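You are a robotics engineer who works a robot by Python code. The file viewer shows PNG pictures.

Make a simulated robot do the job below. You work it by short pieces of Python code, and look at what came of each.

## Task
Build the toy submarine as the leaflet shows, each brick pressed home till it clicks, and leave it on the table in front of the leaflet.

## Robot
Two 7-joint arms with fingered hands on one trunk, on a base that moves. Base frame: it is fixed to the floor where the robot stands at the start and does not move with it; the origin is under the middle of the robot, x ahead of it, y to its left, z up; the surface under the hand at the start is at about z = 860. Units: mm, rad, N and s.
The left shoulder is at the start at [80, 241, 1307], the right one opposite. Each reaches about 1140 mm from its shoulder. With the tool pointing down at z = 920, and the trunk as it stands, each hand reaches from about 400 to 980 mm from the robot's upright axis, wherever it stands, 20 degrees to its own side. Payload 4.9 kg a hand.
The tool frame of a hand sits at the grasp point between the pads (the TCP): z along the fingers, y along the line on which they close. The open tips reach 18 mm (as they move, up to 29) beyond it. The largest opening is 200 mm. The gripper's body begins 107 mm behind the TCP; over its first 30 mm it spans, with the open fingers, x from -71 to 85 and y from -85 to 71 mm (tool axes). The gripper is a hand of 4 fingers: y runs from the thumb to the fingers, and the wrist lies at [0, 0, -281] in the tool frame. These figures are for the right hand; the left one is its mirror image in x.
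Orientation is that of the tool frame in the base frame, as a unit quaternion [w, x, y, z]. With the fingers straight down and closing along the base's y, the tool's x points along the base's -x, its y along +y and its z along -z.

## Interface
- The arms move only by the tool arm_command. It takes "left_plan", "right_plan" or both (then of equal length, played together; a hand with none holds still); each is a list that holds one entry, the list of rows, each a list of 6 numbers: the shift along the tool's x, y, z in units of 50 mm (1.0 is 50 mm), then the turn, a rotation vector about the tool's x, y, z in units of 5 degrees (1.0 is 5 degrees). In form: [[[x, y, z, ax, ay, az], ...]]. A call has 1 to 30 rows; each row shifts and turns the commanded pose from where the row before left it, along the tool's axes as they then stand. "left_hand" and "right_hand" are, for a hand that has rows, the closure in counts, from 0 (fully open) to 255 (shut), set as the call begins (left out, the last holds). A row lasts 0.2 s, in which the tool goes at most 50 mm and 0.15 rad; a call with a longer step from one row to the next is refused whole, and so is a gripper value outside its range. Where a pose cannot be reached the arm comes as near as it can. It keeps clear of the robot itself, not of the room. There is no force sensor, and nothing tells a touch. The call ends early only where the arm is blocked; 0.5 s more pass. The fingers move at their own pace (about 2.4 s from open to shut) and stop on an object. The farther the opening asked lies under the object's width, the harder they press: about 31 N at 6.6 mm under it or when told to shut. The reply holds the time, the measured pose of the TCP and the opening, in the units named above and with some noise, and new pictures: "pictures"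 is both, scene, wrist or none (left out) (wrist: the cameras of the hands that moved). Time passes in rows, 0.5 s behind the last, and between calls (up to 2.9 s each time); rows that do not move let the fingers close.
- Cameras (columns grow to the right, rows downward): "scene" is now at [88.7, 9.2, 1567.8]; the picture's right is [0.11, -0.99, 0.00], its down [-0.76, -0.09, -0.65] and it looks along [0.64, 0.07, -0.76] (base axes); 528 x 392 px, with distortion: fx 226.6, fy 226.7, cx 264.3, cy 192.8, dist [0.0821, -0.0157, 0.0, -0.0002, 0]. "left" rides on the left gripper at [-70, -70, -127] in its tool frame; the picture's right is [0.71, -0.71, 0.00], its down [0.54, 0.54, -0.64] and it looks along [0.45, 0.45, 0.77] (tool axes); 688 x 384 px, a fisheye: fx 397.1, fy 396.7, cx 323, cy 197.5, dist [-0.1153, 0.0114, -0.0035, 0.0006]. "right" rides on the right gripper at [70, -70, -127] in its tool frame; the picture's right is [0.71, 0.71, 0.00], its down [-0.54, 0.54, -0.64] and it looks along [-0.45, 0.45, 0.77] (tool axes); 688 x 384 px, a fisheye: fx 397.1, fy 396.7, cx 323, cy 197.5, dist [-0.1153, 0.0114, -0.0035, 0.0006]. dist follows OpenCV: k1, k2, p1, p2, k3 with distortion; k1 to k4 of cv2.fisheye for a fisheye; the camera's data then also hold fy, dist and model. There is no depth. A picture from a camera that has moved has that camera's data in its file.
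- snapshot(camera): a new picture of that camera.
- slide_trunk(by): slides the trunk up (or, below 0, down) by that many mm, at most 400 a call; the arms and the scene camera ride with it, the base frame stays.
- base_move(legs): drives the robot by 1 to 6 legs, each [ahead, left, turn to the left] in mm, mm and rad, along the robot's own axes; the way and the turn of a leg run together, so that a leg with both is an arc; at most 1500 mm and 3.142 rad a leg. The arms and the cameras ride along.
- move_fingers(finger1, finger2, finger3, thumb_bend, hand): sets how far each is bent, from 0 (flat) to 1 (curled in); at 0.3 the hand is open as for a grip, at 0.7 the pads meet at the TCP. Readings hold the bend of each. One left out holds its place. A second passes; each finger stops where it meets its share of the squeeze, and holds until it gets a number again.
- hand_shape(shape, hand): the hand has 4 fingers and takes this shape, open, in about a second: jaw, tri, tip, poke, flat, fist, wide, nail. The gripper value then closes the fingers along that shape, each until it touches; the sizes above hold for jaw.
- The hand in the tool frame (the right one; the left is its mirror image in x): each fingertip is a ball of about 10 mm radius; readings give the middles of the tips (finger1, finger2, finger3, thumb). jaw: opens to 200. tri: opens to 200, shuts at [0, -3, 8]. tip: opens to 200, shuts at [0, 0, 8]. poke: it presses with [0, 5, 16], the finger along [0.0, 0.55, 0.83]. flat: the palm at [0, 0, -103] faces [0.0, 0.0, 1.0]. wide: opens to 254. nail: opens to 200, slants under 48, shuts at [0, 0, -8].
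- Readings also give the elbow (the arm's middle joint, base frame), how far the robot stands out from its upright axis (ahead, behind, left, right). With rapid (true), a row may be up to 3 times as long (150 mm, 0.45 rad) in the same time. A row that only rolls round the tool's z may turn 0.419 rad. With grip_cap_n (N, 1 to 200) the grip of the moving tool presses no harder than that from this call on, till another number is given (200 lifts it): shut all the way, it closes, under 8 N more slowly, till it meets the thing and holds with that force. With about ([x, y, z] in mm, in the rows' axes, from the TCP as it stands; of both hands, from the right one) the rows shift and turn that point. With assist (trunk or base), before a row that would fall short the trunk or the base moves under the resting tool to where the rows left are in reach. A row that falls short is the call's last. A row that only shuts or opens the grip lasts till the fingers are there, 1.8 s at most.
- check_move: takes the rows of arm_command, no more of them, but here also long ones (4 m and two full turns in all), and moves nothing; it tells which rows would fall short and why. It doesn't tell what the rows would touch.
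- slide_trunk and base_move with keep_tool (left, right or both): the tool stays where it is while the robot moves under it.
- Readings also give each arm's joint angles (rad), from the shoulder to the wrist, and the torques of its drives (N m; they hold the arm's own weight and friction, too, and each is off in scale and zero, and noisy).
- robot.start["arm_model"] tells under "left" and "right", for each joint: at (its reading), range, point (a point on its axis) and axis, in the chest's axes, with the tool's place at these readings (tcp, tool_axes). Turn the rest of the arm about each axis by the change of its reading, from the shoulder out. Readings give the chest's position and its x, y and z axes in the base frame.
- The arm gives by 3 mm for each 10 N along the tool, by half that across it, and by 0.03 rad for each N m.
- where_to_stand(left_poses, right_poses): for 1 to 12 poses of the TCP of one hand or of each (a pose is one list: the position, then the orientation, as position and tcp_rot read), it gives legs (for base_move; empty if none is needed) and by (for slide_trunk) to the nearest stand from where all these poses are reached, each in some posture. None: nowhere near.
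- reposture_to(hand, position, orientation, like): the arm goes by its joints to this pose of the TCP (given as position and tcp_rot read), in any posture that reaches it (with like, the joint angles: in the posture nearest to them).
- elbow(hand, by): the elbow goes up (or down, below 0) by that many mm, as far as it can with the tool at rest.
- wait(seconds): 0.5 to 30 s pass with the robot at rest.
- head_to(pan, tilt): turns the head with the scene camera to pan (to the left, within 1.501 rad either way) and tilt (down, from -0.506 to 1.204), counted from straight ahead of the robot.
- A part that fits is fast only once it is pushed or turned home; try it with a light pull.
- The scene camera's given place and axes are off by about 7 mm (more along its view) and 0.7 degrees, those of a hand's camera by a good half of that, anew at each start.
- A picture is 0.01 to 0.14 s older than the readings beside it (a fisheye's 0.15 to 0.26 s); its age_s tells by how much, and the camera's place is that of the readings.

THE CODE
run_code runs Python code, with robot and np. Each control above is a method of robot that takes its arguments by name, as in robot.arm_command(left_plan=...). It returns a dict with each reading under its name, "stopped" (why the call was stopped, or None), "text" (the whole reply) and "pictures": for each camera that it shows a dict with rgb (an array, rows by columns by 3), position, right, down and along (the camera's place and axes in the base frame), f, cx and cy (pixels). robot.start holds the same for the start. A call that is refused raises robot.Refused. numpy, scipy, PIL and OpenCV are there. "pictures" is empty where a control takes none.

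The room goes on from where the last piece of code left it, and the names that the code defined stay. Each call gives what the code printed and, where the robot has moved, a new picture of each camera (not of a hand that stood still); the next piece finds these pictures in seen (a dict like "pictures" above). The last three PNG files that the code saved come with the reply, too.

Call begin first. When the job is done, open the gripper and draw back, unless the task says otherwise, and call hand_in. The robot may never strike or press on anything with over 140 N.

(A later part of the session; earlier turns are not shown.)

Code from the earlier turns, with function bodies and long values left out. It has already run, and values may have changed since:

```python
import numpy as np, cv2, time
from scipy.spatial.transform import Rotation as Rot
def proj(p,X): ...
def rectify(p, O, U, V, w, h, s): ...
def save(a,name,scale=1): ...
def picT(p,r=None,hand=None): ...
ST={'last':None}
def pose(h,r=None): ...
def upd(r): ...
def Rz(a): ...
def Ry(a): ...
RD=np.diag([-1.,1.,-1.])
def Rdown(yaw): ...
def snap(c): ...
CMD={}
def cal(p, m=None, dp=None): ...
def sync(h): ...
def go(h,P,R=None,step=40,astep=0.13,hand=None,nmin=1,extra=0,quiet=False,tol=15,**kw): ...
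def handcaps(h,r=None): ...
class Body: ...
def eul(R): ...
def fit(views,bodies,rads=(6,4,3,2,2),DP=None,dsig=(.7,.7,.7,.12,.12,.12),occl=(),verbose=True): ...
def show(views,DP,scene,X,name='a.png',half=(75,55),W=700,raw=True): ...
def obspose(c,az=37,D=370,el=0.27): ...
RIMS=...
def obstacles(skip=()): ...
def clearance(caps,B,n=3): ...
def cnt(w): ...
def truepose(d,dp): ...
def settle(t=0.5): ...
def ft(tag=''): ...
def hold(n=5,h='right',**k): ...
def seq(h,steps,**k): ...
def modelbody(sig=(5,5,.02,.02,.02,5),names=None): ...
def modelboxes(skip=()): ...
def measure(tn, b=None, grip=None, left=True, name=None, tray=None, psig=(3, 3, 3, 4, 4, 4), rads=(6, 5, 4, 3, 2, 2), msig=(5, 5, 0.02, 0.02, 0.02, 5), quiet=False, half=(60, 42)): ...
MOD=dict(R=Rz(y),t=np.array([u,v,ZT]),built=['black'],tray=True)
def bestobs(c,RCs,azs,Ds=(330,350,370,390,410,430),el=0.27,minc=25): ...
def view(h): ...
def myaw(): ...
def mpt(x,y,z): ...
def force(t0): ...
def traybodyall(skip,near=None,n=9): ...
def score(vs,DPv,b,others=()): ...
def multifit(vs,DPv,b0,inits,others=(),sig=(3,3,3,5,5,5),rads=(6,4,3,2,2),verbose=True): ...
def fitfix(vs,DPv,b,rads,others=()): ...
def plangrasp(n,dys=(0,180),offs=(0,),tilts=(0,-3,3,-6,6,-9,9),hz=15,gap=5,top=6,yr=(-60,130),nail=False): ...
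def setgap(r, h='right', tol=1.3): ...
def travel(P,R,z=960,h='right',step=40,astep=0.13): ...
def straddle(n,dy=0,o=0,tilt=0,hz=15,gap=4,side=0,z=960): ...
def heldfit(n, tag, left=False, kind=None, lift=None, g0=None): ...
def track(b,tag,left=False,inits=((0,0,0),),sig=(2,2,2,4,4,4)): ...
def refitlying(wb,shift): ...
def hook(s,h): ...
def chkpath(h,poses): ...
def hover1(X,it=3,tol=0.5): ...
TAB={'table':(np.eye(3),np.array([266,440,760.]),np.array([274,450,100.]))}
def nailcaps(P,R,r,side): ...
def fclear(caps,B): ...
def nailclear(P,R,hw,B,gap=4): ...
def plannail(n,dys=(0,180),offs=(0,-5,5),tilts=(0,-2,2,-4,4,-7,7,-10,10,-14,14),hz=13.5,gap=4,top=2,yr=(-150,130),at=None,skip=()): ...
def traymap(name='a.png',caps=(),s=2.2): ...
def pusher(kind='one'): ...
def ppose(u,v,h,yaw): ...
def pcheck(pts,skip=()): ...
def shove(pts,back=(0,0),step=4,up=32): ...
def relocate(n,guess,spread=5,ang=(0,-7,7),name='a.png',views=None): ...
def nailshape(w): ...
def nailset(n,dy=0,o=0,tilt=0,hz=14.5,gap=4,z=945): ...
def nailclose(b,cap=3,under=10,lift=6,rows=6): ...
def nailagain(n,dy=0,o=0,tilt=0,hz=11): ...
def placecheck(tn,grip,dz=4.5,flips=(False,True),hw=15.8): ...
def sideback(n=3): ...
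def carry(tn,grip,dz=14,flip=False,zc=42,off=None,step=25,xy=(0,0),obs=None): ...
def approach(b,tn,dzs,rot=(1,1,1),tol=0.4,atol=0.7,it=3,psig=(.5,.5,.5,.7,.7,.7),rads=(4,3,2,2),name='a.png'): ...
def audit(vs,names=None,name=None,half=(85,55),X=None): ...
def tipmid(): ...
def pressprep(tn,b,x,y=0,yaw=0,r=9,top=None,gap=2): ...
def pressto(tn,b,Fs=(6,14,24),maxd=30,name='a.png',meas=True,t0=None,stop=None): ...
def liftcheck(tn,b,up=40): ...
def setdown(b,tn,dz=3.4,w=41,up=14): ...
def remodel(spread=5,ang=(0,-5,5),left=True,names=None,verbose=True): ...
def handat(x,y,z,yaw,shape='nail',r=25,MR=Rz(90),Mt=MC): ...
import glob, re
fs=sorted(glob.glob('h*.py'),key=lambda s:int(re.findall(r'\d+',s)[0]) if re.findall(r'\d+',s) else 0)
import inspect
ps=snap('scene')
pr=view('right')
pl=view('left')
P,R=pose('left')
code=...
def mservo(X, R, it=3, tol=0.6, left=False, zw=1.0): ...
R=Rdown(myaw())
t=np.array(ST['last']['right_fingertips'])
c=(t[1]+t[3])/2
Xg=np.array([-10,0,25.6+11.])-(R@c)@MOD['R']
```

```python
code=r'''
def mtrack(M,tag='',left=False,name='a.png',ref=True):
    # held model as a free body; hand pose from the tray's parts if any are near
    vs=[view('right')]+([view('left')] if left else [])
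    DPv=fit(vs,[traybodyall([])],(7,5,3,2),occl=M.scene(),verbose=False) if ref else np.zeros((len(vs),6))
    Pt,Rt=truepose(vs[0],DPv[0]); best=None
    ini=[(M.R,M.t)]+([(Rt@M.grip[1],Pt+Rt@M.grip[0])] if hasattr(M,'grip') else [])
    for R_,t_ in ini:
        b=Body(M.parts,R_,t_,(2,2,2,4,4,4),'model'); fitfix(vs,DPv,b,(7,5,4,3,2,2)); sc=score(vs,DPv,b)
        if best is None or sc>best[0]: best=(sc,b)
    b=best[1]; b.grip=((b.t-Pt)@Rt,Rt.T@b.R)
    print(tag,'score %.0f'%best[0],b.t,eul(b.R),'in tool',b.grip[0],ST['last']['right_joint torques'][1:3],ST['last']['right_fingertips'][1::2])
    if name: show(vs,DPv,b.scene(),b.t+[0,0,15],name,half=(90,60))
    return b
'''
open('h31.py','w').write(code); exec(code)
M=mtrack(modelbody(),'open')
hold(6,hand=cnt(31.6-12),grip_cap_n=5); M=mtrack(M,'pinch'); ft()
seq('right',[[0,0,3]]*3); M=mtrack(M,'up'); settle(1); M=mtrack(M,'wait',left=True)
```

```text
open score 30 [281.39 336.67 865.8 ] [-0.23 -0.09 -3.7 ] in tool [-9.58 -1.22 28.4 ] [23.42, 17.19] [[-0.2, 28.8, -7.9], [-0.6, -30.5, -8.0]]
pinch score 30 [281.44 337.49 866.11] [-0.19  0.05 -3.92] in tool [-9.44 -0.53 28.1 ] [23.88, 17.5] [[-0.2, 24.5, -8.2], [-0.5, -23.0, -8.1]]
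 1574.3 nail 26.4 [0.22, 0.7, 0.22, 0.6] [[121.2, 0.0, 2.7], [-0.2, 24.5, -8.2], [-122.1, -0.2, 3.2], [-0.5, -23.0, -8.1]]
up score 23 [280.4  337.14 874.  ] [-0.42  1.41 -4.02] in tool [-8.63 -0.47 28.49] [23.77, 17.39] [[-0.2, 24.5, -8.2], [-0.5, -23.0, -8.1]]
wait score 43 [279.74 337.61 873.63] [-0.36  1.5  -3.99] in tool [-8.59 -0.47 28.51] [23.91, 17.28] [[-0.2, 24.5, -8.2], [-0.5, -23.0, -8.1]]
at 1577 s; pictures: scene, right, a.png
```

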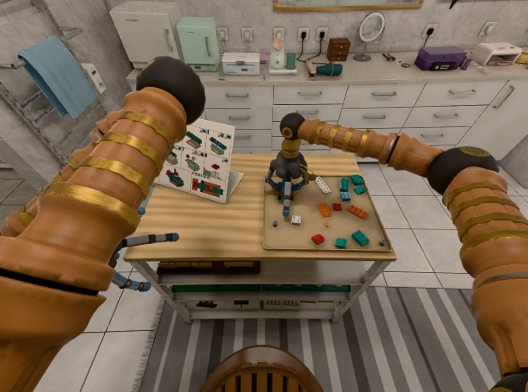

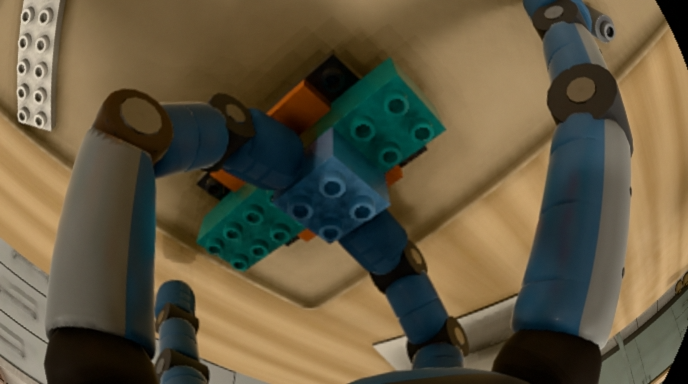

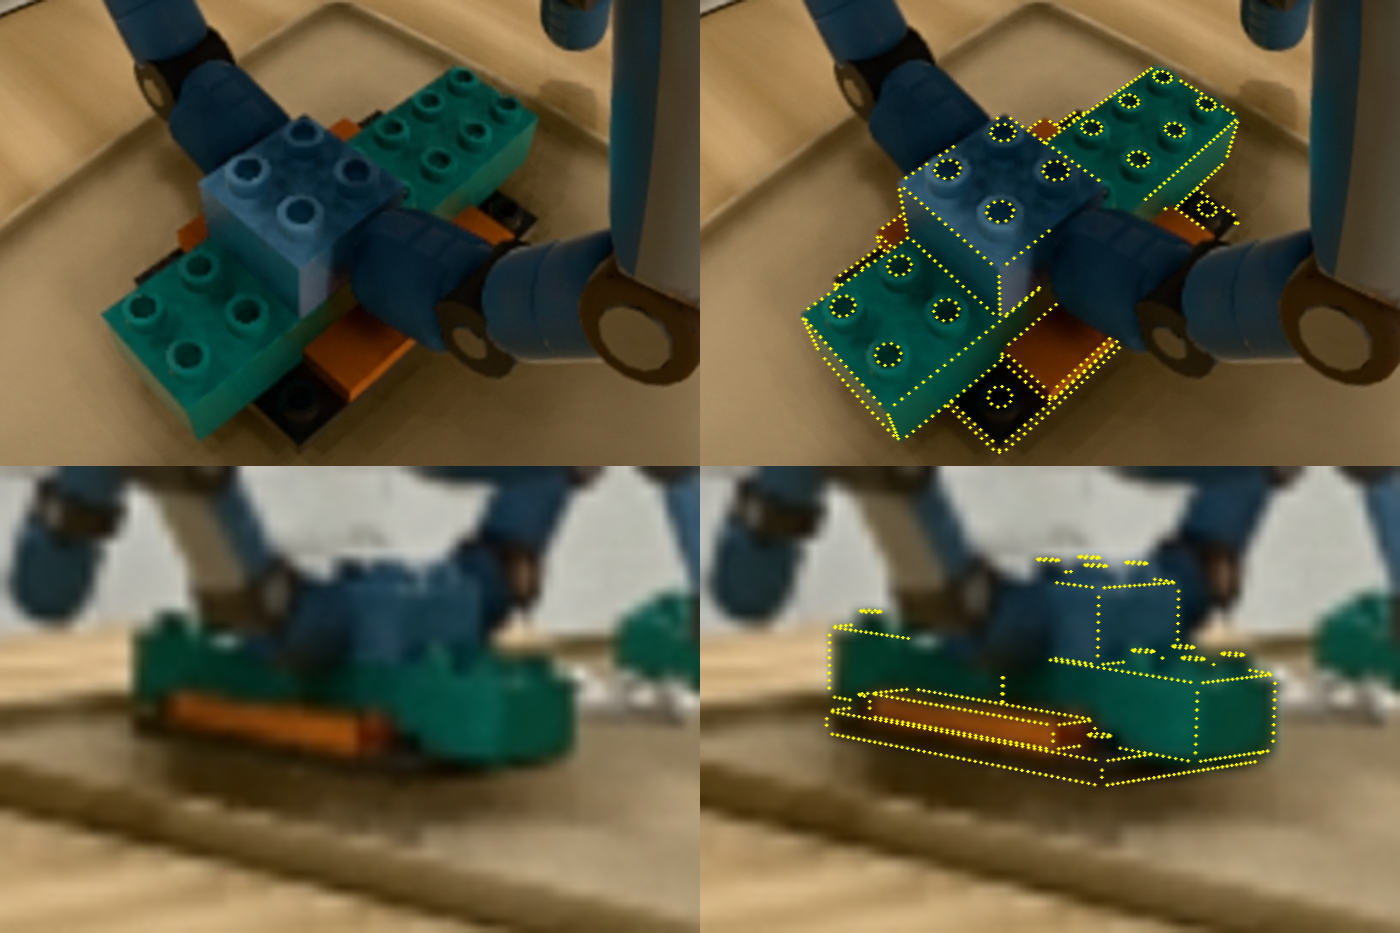

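```python
seq('right',[[0,0,4]]*3); z=CMD['right'][0][2]; print(z)
for u,v,yw in ((228,375,10),(190,480,45),(180,645,90)):
    go('right',[u,v,z],Rdown(yw),step=14,astep=.07,quiet=True)
go('right',[180,645,z-14],step=5); settle()
M=mtrack(M,'there',left=True,ref=False)
```

```text
913.959215783835
right at [179.99 648.68 899.9 ] err [-0.01  3.68 -0.06] aerr [ 0.06 -0.32  0.02] w 27.2
there score 62 [179.33 656.75 871.48] [ 0.36  2.06 89.66] in tool [-8.49  0.17 28.74] [25.63, 16.54] [[0.3, 23.1, -8.3], [-0.5, -23.0, -8.1]]
at 1586 s; pictures: scene, right, a.png
```

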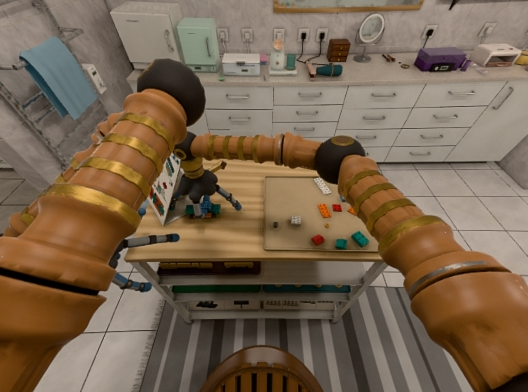

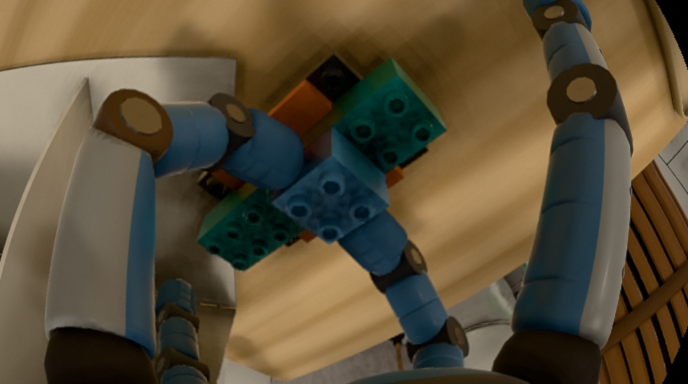

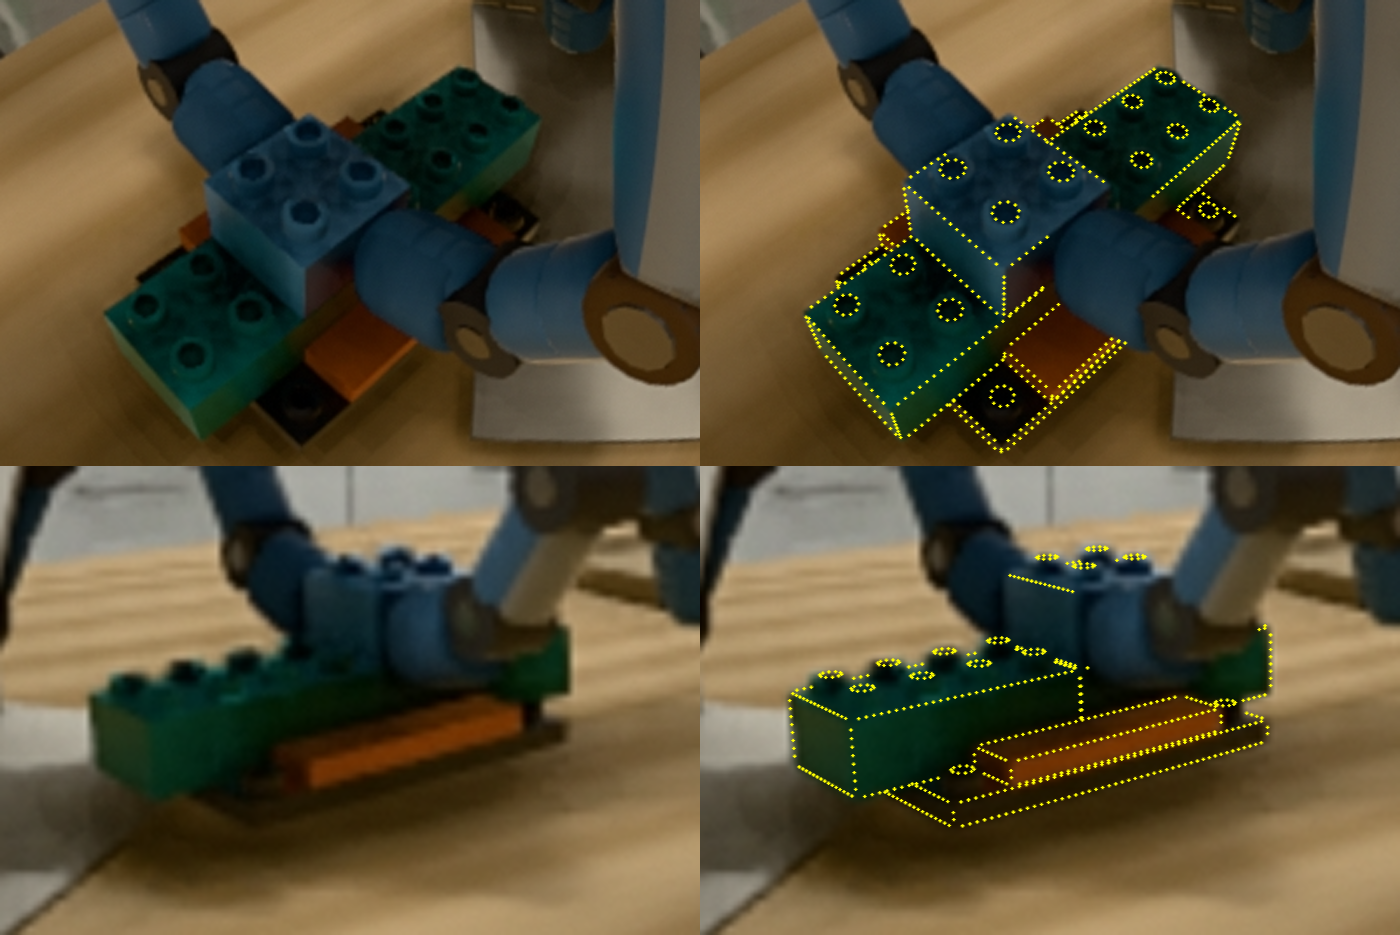

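```python
ps2=snap('scene'); pr2=view('right'); pl2=view('left')
save(np.hstack([cv2.resize(p['rgb'][90:270,110:330],None,fx=3.4,fy=3.4,interpolation=cv2.INTER_CUBIC) for p in (ps,ps2)]),'a.png')
save(np.vstack([pl['rgb'][::-1,::-1],pl2['rgb'][::-1,::-1]]),'b.png',1.5)
save(pr2['rgb'],'c.png',1.8)
print(ST['last']['text'])
```

```text
time_s: 1585.5
left_position: [743.0, 544.2, 943.7]
left_tcp_rot: [0.239, 0.946, -0.101, 0.195]
left_width: 199.9
left_shape: jaw
left_bend: [0.3, 0.3, 0.3, 0.3]
left_fingertips: [[-110.5, -0.2, 8.1], [0.8, 109.6, 7.9], [108.5, -0.7, 8.3], [0.2, -110.3, 8.6]]
left_joint angles: [-0.271, 1.759, 2.154, 2.496, -1.061, -1.677, 2.578]
left_joint torques: [-3.79, 27.03, 0.14, -2.05, 0.51, -1.28, -0.39]
left_elbow: [744.2, 325.9, 1372.4]
right_position: [868.5, 341.6, 899.9]
right_tcp_rot: [0.002, -0.567, 0.824, -0.001]
right_width: 27.2
right_shape: nail
right_bend: [0.22, 0.71, 0.22, 0.6]
right_fingertips: [[121.2, -0.1, 3.6], [0.3, 23.1, -8.3], [-121.4, -0.1, 4.1], [-0.5, -23.0, -8.1]]
right_joint angles: [-0.054, 1.386, -1.649, 1.29, 1.422, -1.445, -1.787]
right_joint torques: [1.62, 25.63, 16.54, -0.01, 0.23, 0.18, -0.13]
right_elbow: [624.7, 13.4, 1227.7]
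trunk travel left (down, up): [-331.0, 509.0]
robot x, y, heading: [204.3, 363.0, -0.369]
stands out: [718.0, 304.0, 521.0, 321.0]
chest position: [189.7, 372.1, 1314.4]
chest axes: [[0.9321, -0.3619, 0.0146], [0.362, 0.9322, -0.0013], [-0.0131, 0.0065, 0.9999]]
head pan, tilt: [0.002, 0.852]
at 1586 s; pictures: a.png, b.png, c.png
```

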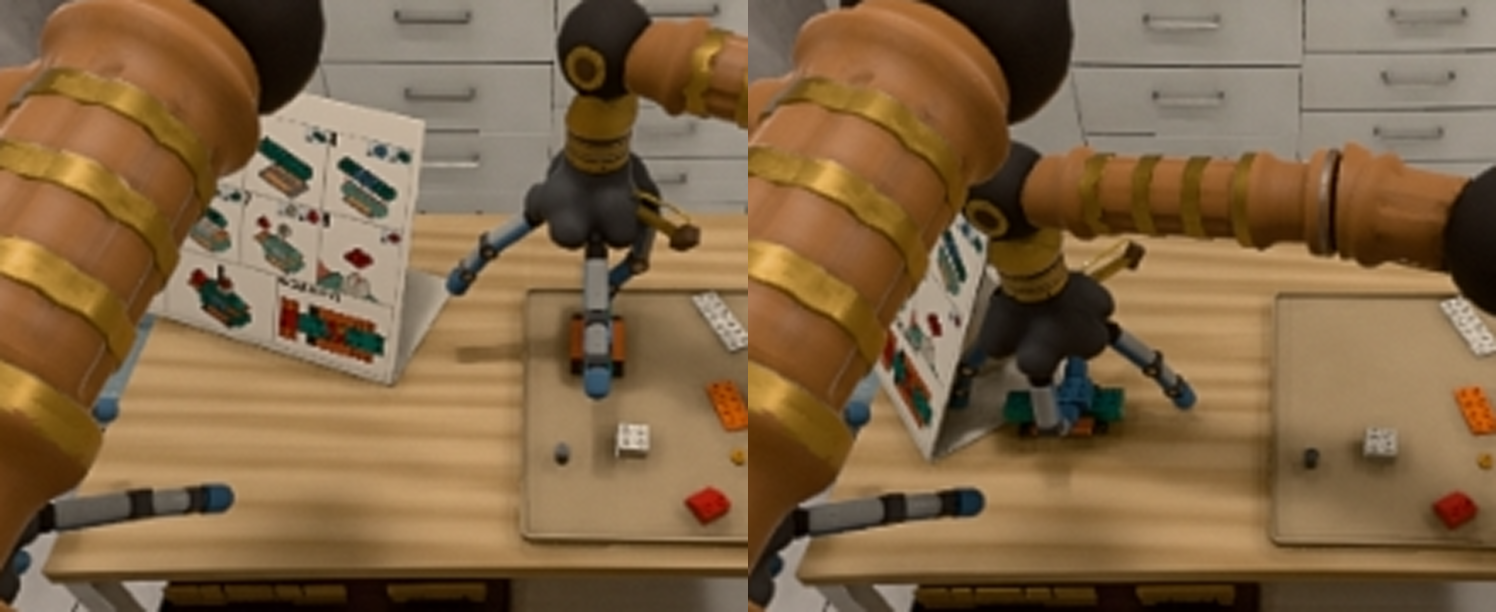

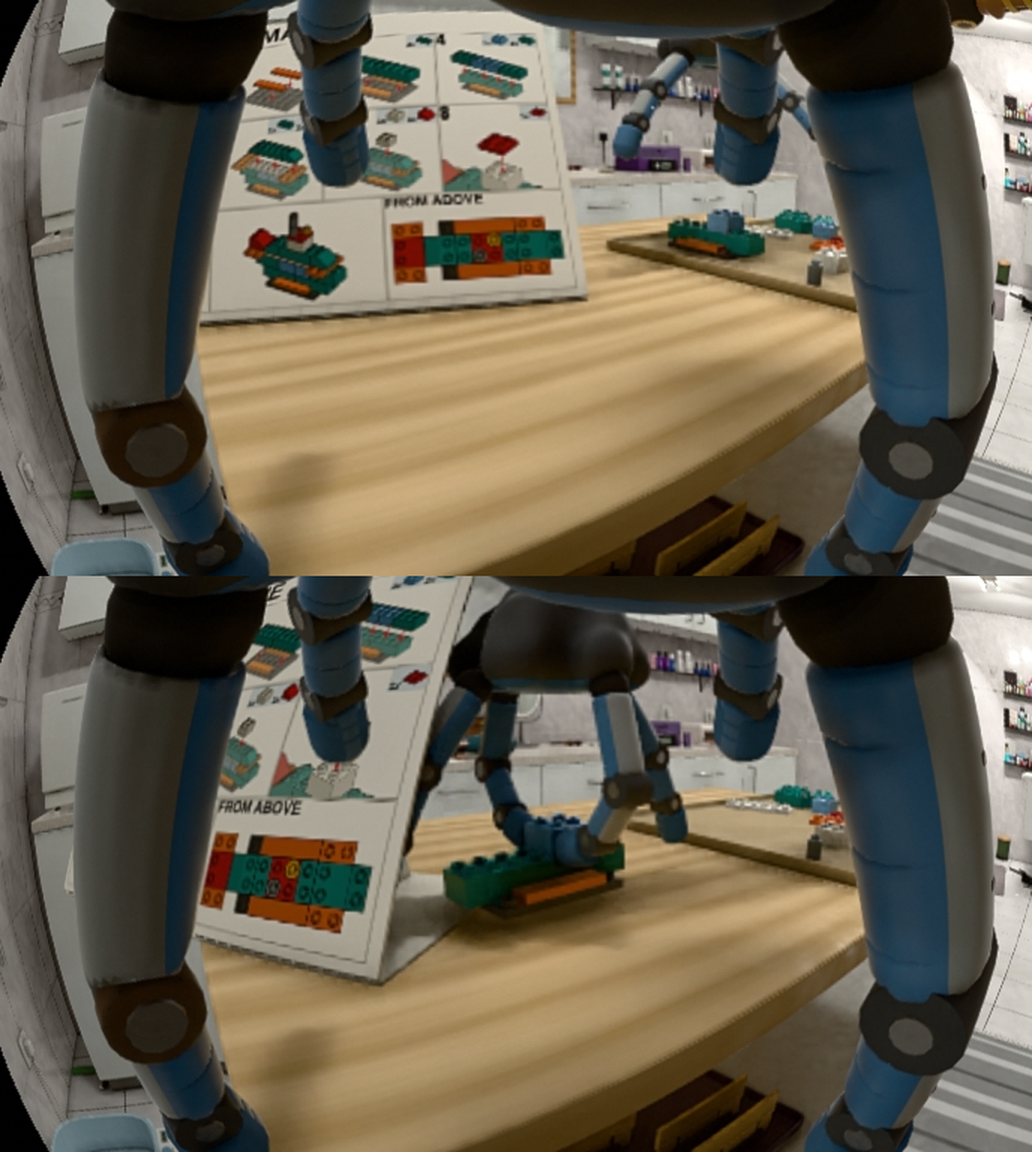

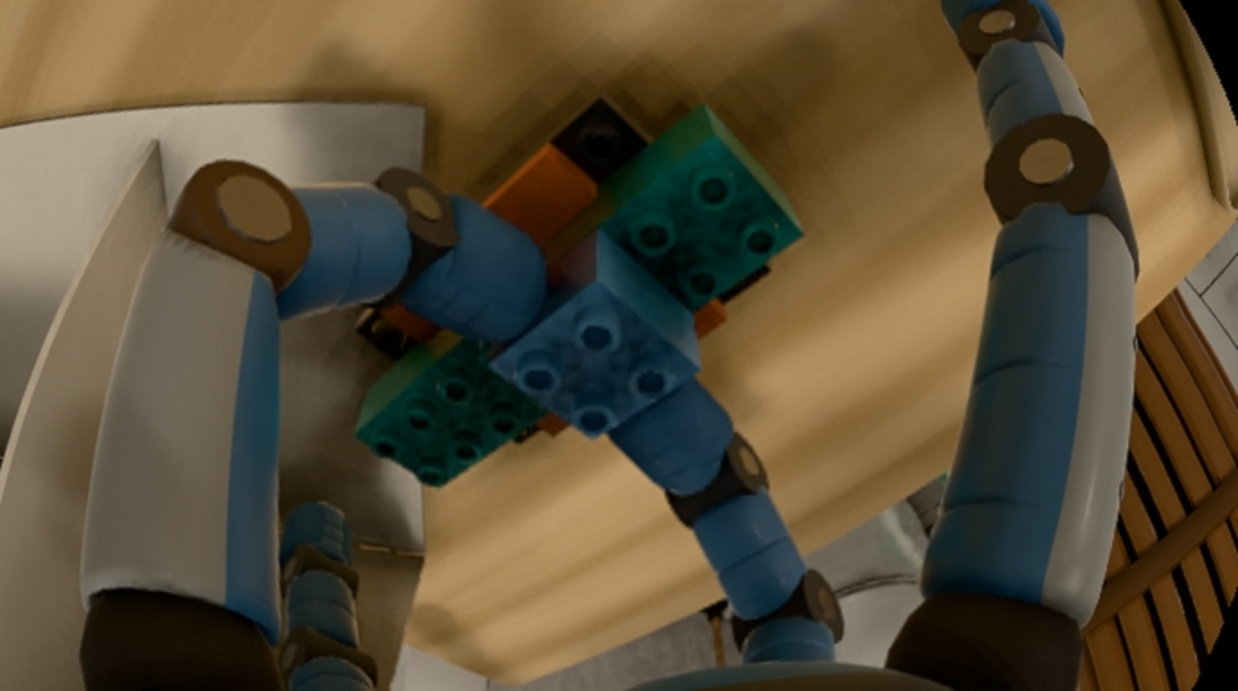

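```python
p0=picT(robot.start['pictures']['scene']); print(p0['position'],p0['along'])
save(p0['rgb'],'a.png',2.4)
def tvw(p,z=860,u0=-50,u1=650,v0=350,v1=1150,s=0.9):
    im=rectify(p,[u1,v1,z],[0,-1,0],[-1,0,0],v1-v0,u1-u0,s).copy()
    for u in range(0,u1,100):
        for v in range(400,v1,100): cv2.circle(im,(int((v1-v)*s),int((u1-u)*s)),2,(0,0,255),-1)
    for u in range(0,u1,100): cv2.putText(im,str(u),(2,int((u1-u)*s)),0,.4,(255,255,0))
    for v in range(400,v1,100): cv2.putText(im,str(v),(int((v1-v)*s),12),0,.4,(255,255,0))
    return im
save(np.vstack([np.hstack([tvw(p0),tvw(ps)]),np.hstack([tvw(ps2),tvw(cal(pr2))])]),'b.png')
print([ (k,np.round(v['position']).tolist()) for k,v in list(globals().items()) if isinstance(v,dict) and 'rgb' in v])
print(sorted(glob.glob('*.png')))
```

```text
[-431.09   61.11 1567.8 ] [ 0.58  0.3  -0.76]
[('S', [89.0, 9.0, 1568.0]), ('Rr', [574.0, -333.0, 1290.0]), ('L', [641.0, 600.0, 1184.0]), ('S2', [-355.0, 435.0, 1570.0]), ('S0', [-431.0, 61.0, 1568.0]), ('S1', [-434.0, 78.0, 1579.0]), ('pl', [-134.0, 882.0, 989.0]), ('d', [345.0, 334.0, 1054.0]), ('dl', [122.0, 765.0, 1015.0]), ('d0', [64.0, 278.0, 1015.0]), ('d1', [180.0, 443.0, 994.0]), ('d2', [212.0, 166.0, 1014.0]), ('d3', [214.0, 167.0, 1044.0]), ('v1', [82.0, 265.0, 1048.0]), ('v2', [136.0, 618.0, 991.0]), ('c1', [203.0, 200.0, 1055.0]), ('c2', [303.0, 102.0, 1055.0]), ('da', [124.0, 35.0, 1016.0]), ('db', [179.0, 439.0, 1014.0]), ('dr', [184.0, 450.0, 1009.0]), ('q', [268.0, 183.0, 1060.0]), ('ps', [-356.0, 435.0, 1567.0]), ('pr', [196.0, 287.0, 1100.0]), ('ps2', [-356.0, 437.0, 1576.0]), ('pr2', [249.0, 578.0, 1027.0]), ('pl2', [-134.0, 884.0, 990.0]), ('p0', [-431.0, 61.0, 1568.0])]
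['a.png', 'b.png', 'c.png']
at 1586 s; pictures: a.png, b.png
```

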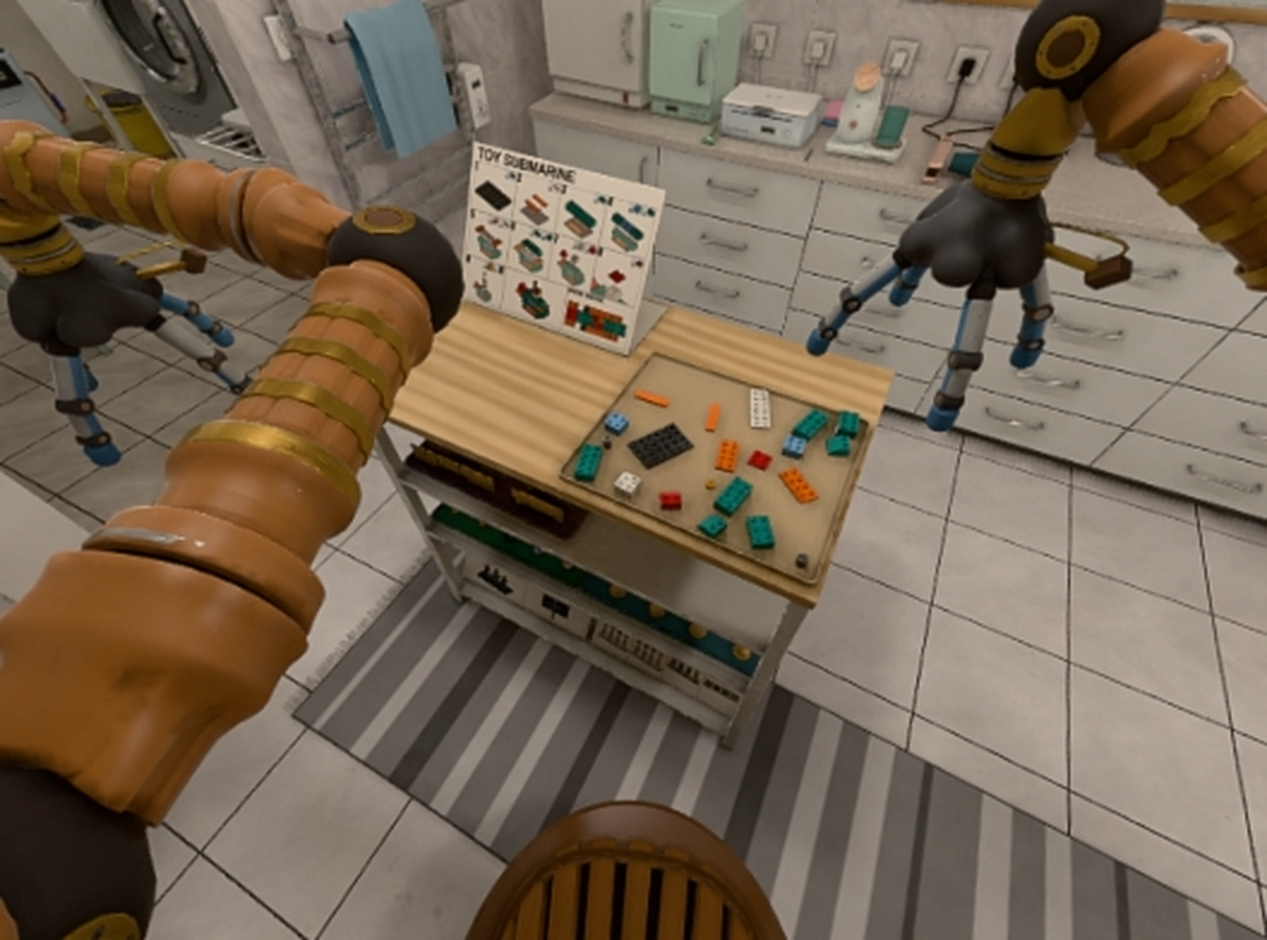

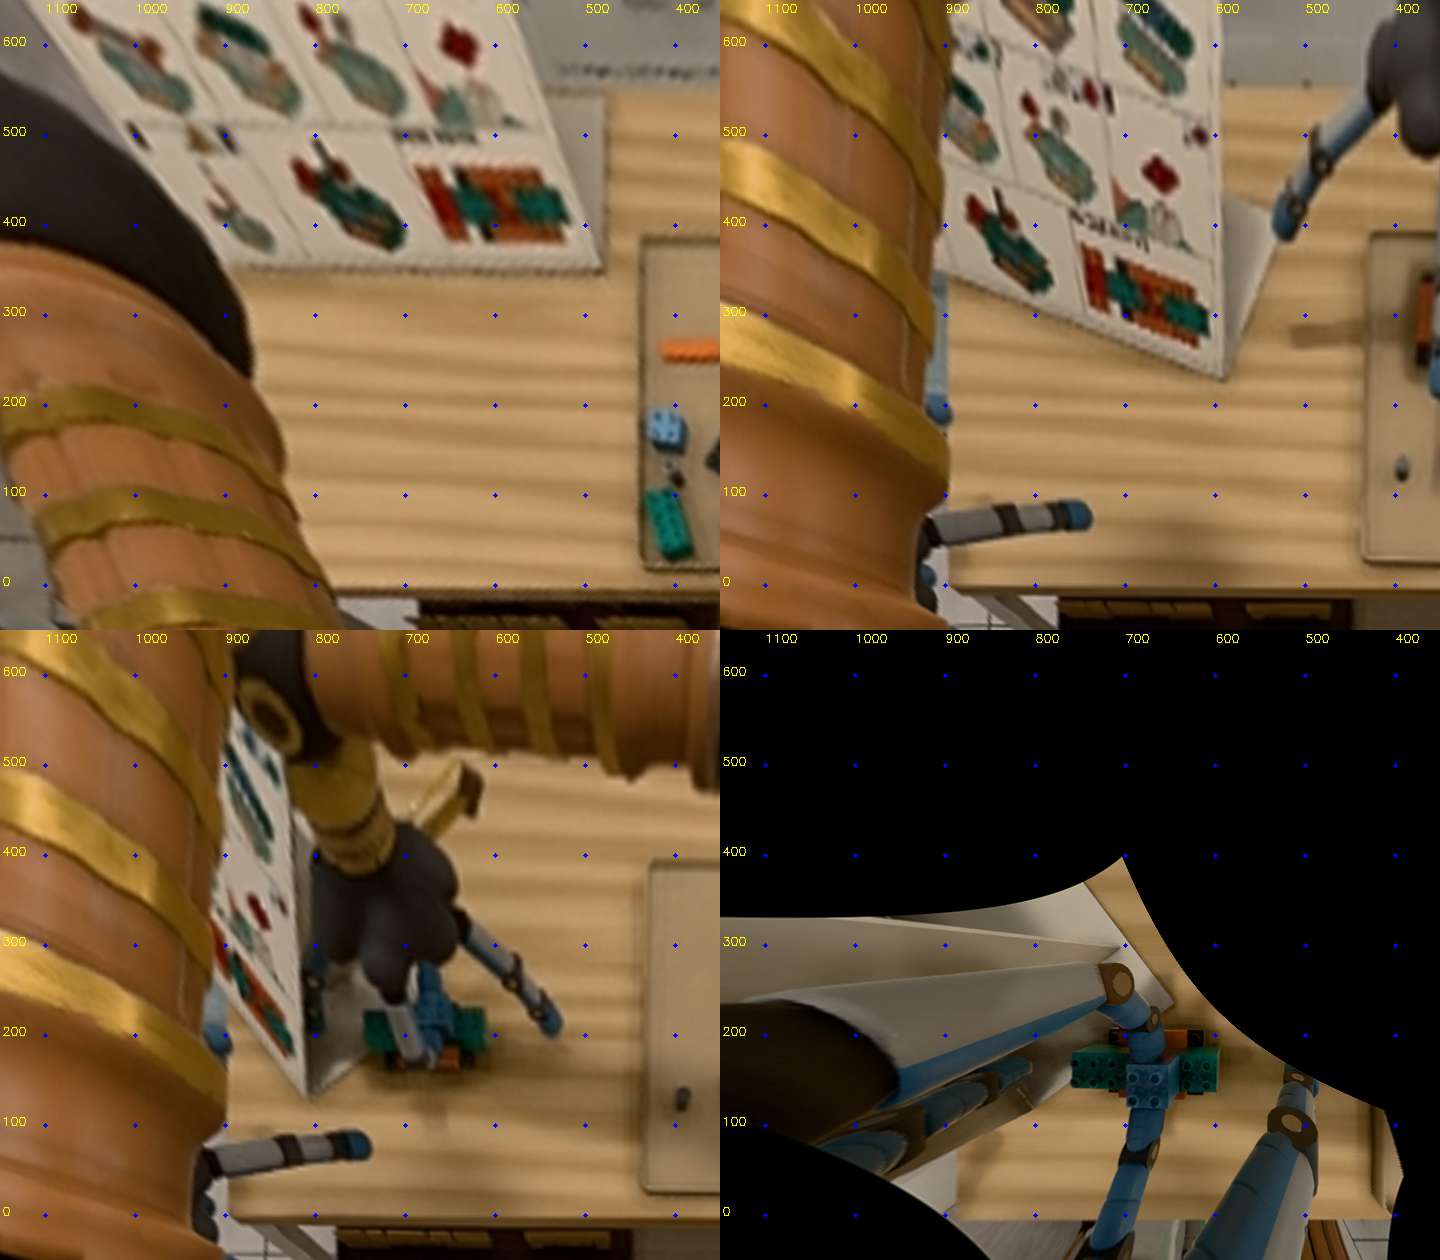

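```python
P=CMD['right'][0]
go('right',P+[2,-30,0],step=5); settle()
pl3=view('left')
go('right',P+[0,-95,0],step=8); settle()
M=mtrack(M,'back',left=True,ref=False,name=None)
pl4=view('left'); pr4=view('right'); ps4=snap('scene')
save(np.vstack([pl3['rgb'][::-1,::-1],pl4['rgb'][::-1,::-1]]),'b.png',1.5)
save(np.hstack([tvw(ps4),tvw(cal(pr4))]),'a.png')
```

```text
right at [181.87 618.69 898.9 ] err [-0.13  3.69 -1.06] aerr [ 0.06 -0.32  0.02] w 27.2
right at [180.32 553.49 898.9 ] err [ 0.32  3.49 -1.06] aerr [ 0.15 -0.38 -0.23] w 26.3
back score 49 [179.38 563.16 871.1 ] [-1.01  2.35 89.65] in tool [-8.5  -0.24 29.72] [24.16, 17.6] [[0.3, 23.7, -7.8], [-0.5, -23.0, -8.1]]
at 1590 s; pictures: scene, right, b.png, a.png
```

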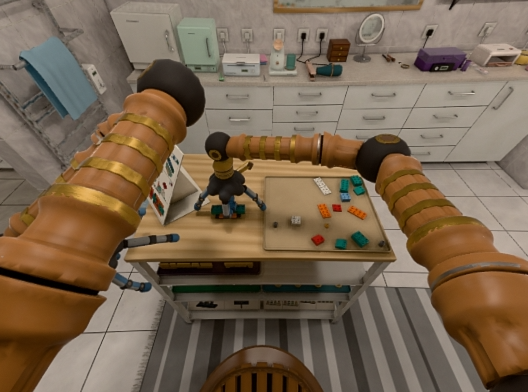

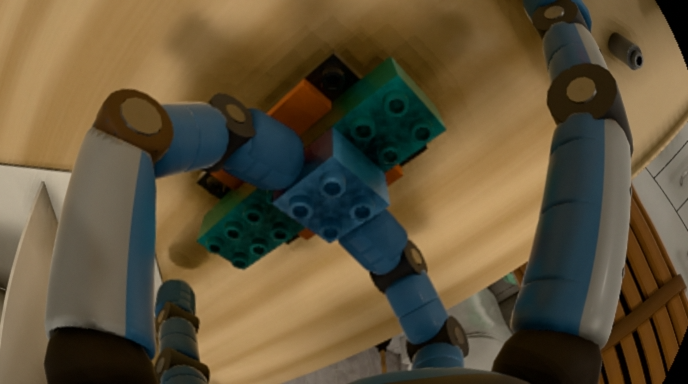

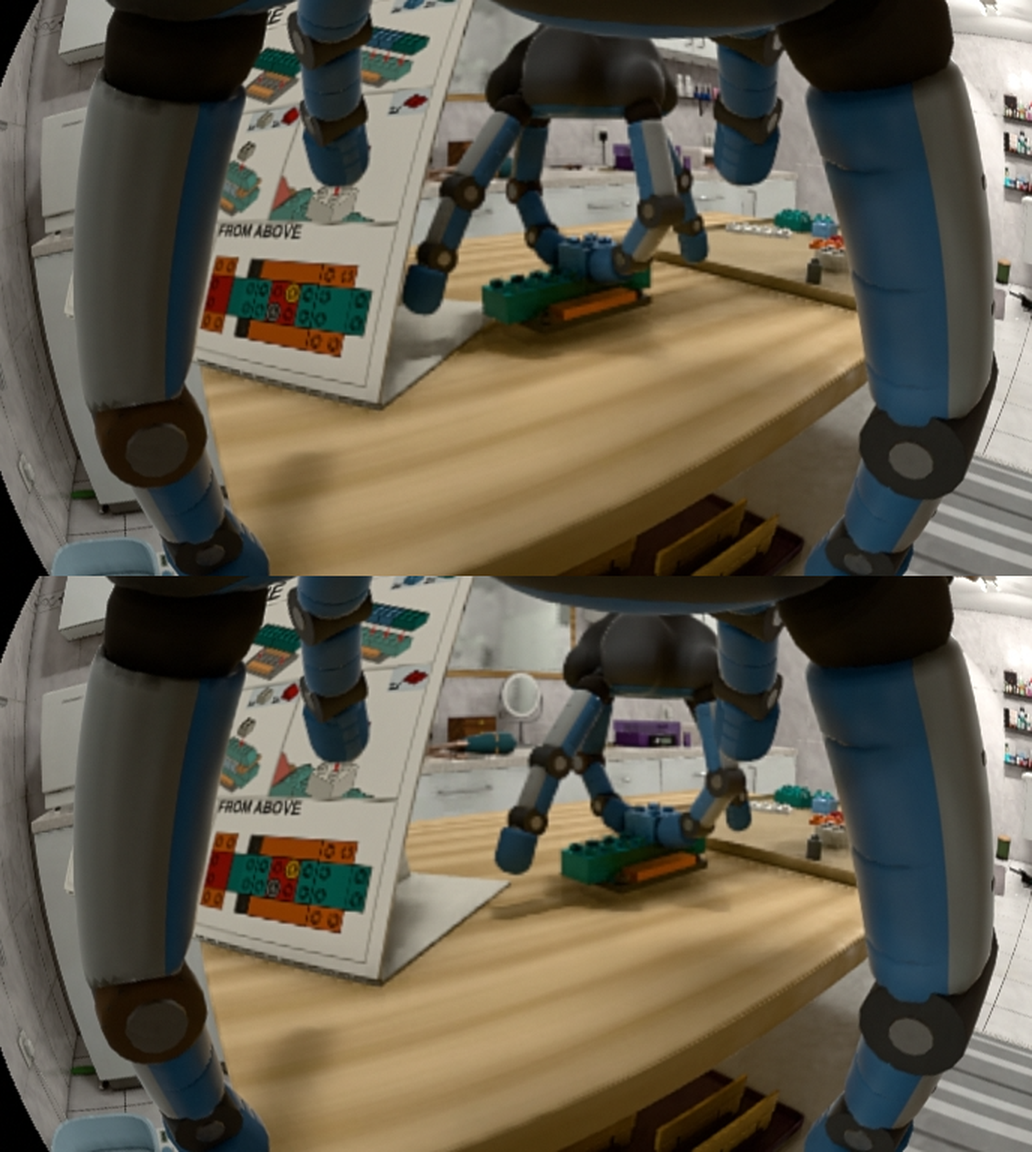

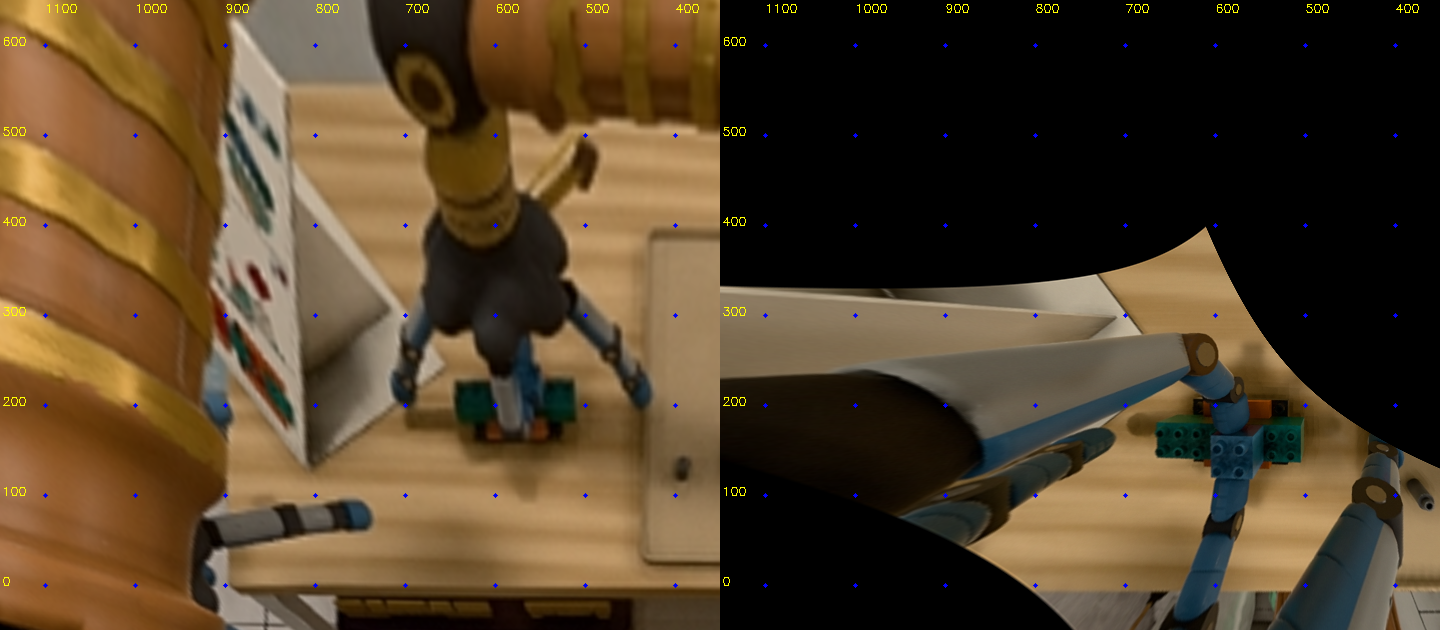

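```python
P=CMD['right'][0]
go('right',[80,566,P[2]],step=10,quiet=True); settle()
M=mtrack(M,'there',left=False,ref=False,name=None)
go('right',CMD['right'][0]-[0,0,M.t[2]-860-3],step=3,quiet=True); settle(); M=mtrack(M,'low',ref=False,name=None)
t0=np.array(ST['last']['right_joint torques'])
for i in range(5):
    go('right',CMD['right'][0]-[0,0,1],quiet=True); M=mtrack(M,'dn F %.1f'%force(t0),ref=False,name=None)
    if force(t0)>2.5 or abs(eul(M.R)[1])<0.7: break
hold(4,hand=cnt(43),grip_cap_n=200); M=mtrack(M,'open',ref=False,name=None)
seq('right',[[0,0,4],[0,0,10],[0,0,15]]); settle(); M=mtrack(M,'up',ref=False)
```

```text
there score 22 [ 80.35 578.18 870.55] [ 0.03  2.6  89.77] in tool [-8.01 -0.34 28.44] [21.0, 17.74] [[-0.1, 22.6, -8.4], [-0.5, -23.0, -8.1]]
low score 21 [ 79.45 577.86 865.73] [-0.08  2.43 89.77] in tool [-7.96 -0.4  28.37] [21.24, 17.53] [[-0.1, 22.6, -8.4], [-0.5, -23.0, -8.1]]
dn F -0.3 score 22 [ 78.57 576.41 863.43] [-0.08  2.46 89.79] in tool [-7.97 -0.43 28.32] [21.35, 17.62] [[-0.1, 22.6, -8.4], [-0.5, -23.0, -8.1]]
dn F -0.1 score 20 [ 79.56 577.37 862.38] [-0.03  2.49 89.68] in tool [-7.97 -0.4  28.37] [21.3, 17.55] [[-0.1, 22.6, -8.4], [-0.5, -23.0, -8.1]]
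dn F -0.1 score 22 [ 80.76 578.32 862.4 ] [-0.14  1.38 89.73] in tool [-8.73 -0.46 28.16] [21.12, 17.56] [[-0.1, 22.6, -8.4], [-0.5, -23.0, -8.1]]
dn F -0.1 score 24 [ 78.7  578.99 860.64] [-0.09  0.92 89.8 ] in tool [-9.   -0.45 28.14] [21.14, 17.56] [[-0.1, 22.6, -8.4], [-0.5, -23.0, -8.1]]
dn F 0.3 score 25 [ 80.56 579.4  861.44] [-0.14  0.3  89.65] in tool [-9.46 -0.42 28.07] [21.11, 17.44] [[-0.1, 22.6, -8.4], [-0.5, -23.0, -8.1]]
open score 24 [ 80.34 579.19 861.71] [-0.15 -0.03 89.63] in tool [-9.9  -0.49 27.29] [21.26, 17.46] [[-0.1, 30.9, -7.5], [0.4, -31.2, -7.1]]
up score 21 [ 79.83 579.01 860.81] [-0.09 -0.15 89.66] in tool [-10.27  -1.04  56.22] [21.48, 17.49] [[-0.1, 30.9, -7.5], [0.4, -31.2, -7.1]]
at 1601 s; pictures: scene, right, a.png
```

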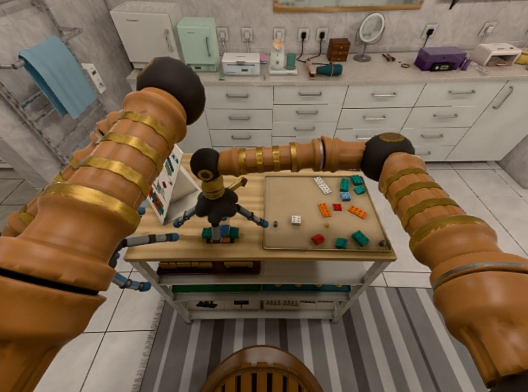

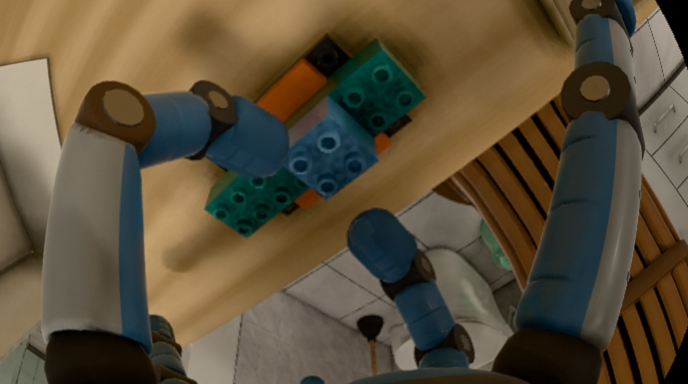

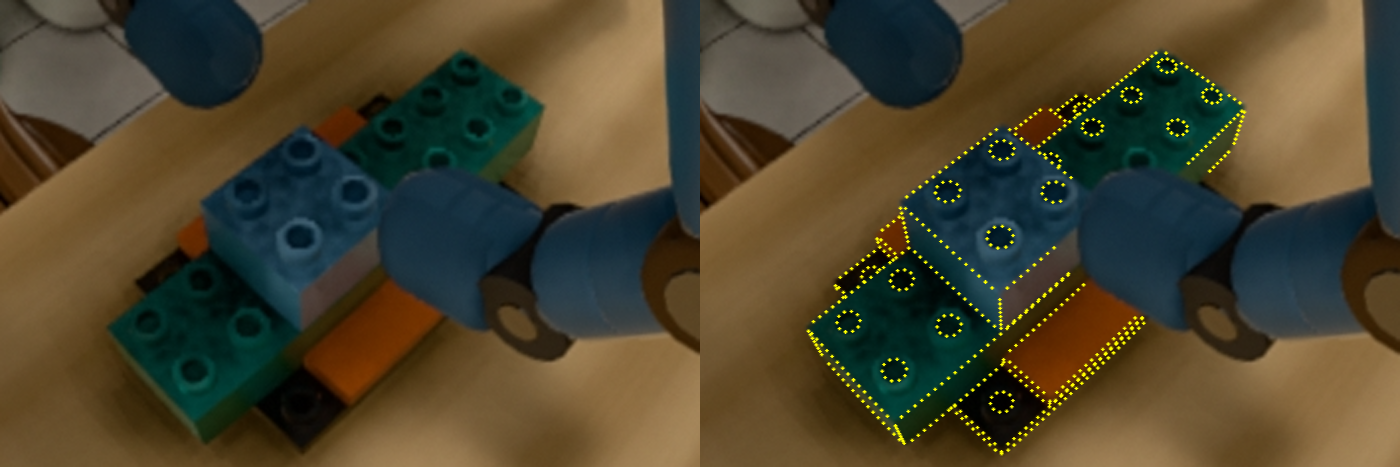

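```python
MOD['tray']=False; ZTAB=860.8; MOD['t']=np.array([M.t[0],M.t[1],ZTAB]); MOD['R']=Rz(eul(M.R)[2])
code=r'''
LF=dict(c=np.array([122.,799.]),yaw=-53.,W=420.,D=188.,L=300.,lean=30.)
def lpt(d,w,h,F=None):
    F=F or LF; return np.r_[F['c'],ZTAB]+Rz(F['yaw'])@np.array([d,w,h],float)
def lwire(F=None):
    F=F or LF; W,D,L=F['W'],F['D'],F['L']; td,th=L*np.sin(np.radians(F['lean'])),L*np.cos(np.radians(F['lean']))+3
    E=[((0,0,2),(0,W,2)),((0,0,2),(D,0,2)),((D,0,2),(D,W,2)),((0,W,2),(D,W,2)),((0,0,3),(td,0,th)),((0,W,3),(td,W,th)),((td,0,th),(td,W,th))]
    return np.vstack([lpt(*a,F)+np.linspace(0,1,25)[:,None]*(lpt(*b,F)-lpt(*a,F)) for a,b in E])
def lshow(p,s=2,box=None,flip=False,F=None):
    p=cal(p) if 'hand' in p else p; H,W=p['rgb'].shape[:2]; x0,y0,x1,y1=box or (0,0,W,H)
    im=cv2.resize(p['rgb'][y0:y1,x0:x1],None,fx=s,fy=s,interpolation=cv2.INTER_CUBIC); X=lwire(F); X=X[(X-p['position'])@p['along']>30]
    for u,v in proj(p,X):
        if x0<=u<x1 and y0<=v<y1: cv2.circle(im,(int((u-x0+.5)*s),int((v-y0+.5)*s)),2,(255,0,255),-1)
    return im[::-1,::-1] if flip else im
def lboxes(F=None):
    F=F or LF; a=np.radians(F['lean']); L=F['L']
    return {'leaflet':(Rz(F['yaw'])@Ry(F['lean']),lpt(L/2*np.sin(a)+2,F['W']/2,L/2*np.cos(a)+3,F),np.array([3,F['W']/2,L/2+2])),
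            'lbase':(Rz(F['yaw']),lpt(F['D']/2,F['W']/2,1.5,F),np.array([F['D']/2,F['W']/2,2])),
            'lrib':(Rz(F['yaw']),lpt(140,F['W']/2,90,F),np.array([42,F['W']/2-80,90]))}
'''
open('h32.py','w').write(code); exec(code)
go('right',[80,540,1010],step=25,quiet=True)
go('right',[260,250,1080],Rdown(40),quiet=True,hand=0); upd(robot.arm_command(left_plan=[[[0.]*6]*14],left_hand=250)); settle()
print(ST['last']['left_fingertips'])
pr=view('right'); pl=view('left'); ps=snap('scene')
save(lshow(pr,2,flip=True),'a.png'); save(lshow(pl,2,flip=True),'b.png')
F0=dict(LF,c=np.array([345.,476.]),yaw=0.)
save(np.hstack([lshow(ps,3,(90,70,330,290)),lshow(p0,3,(130,20,370,240),F=F0)]),'c.png')
```

```text
[[-12.6, 0.3, 9.3], [-0.3, 13.0, 9.4], [12.9, -0.4, 8.9], [-0.4, -12.9, 8.3]]
at 1614 s; pictures: scene, right, left, a.png, b.png, c.png
```

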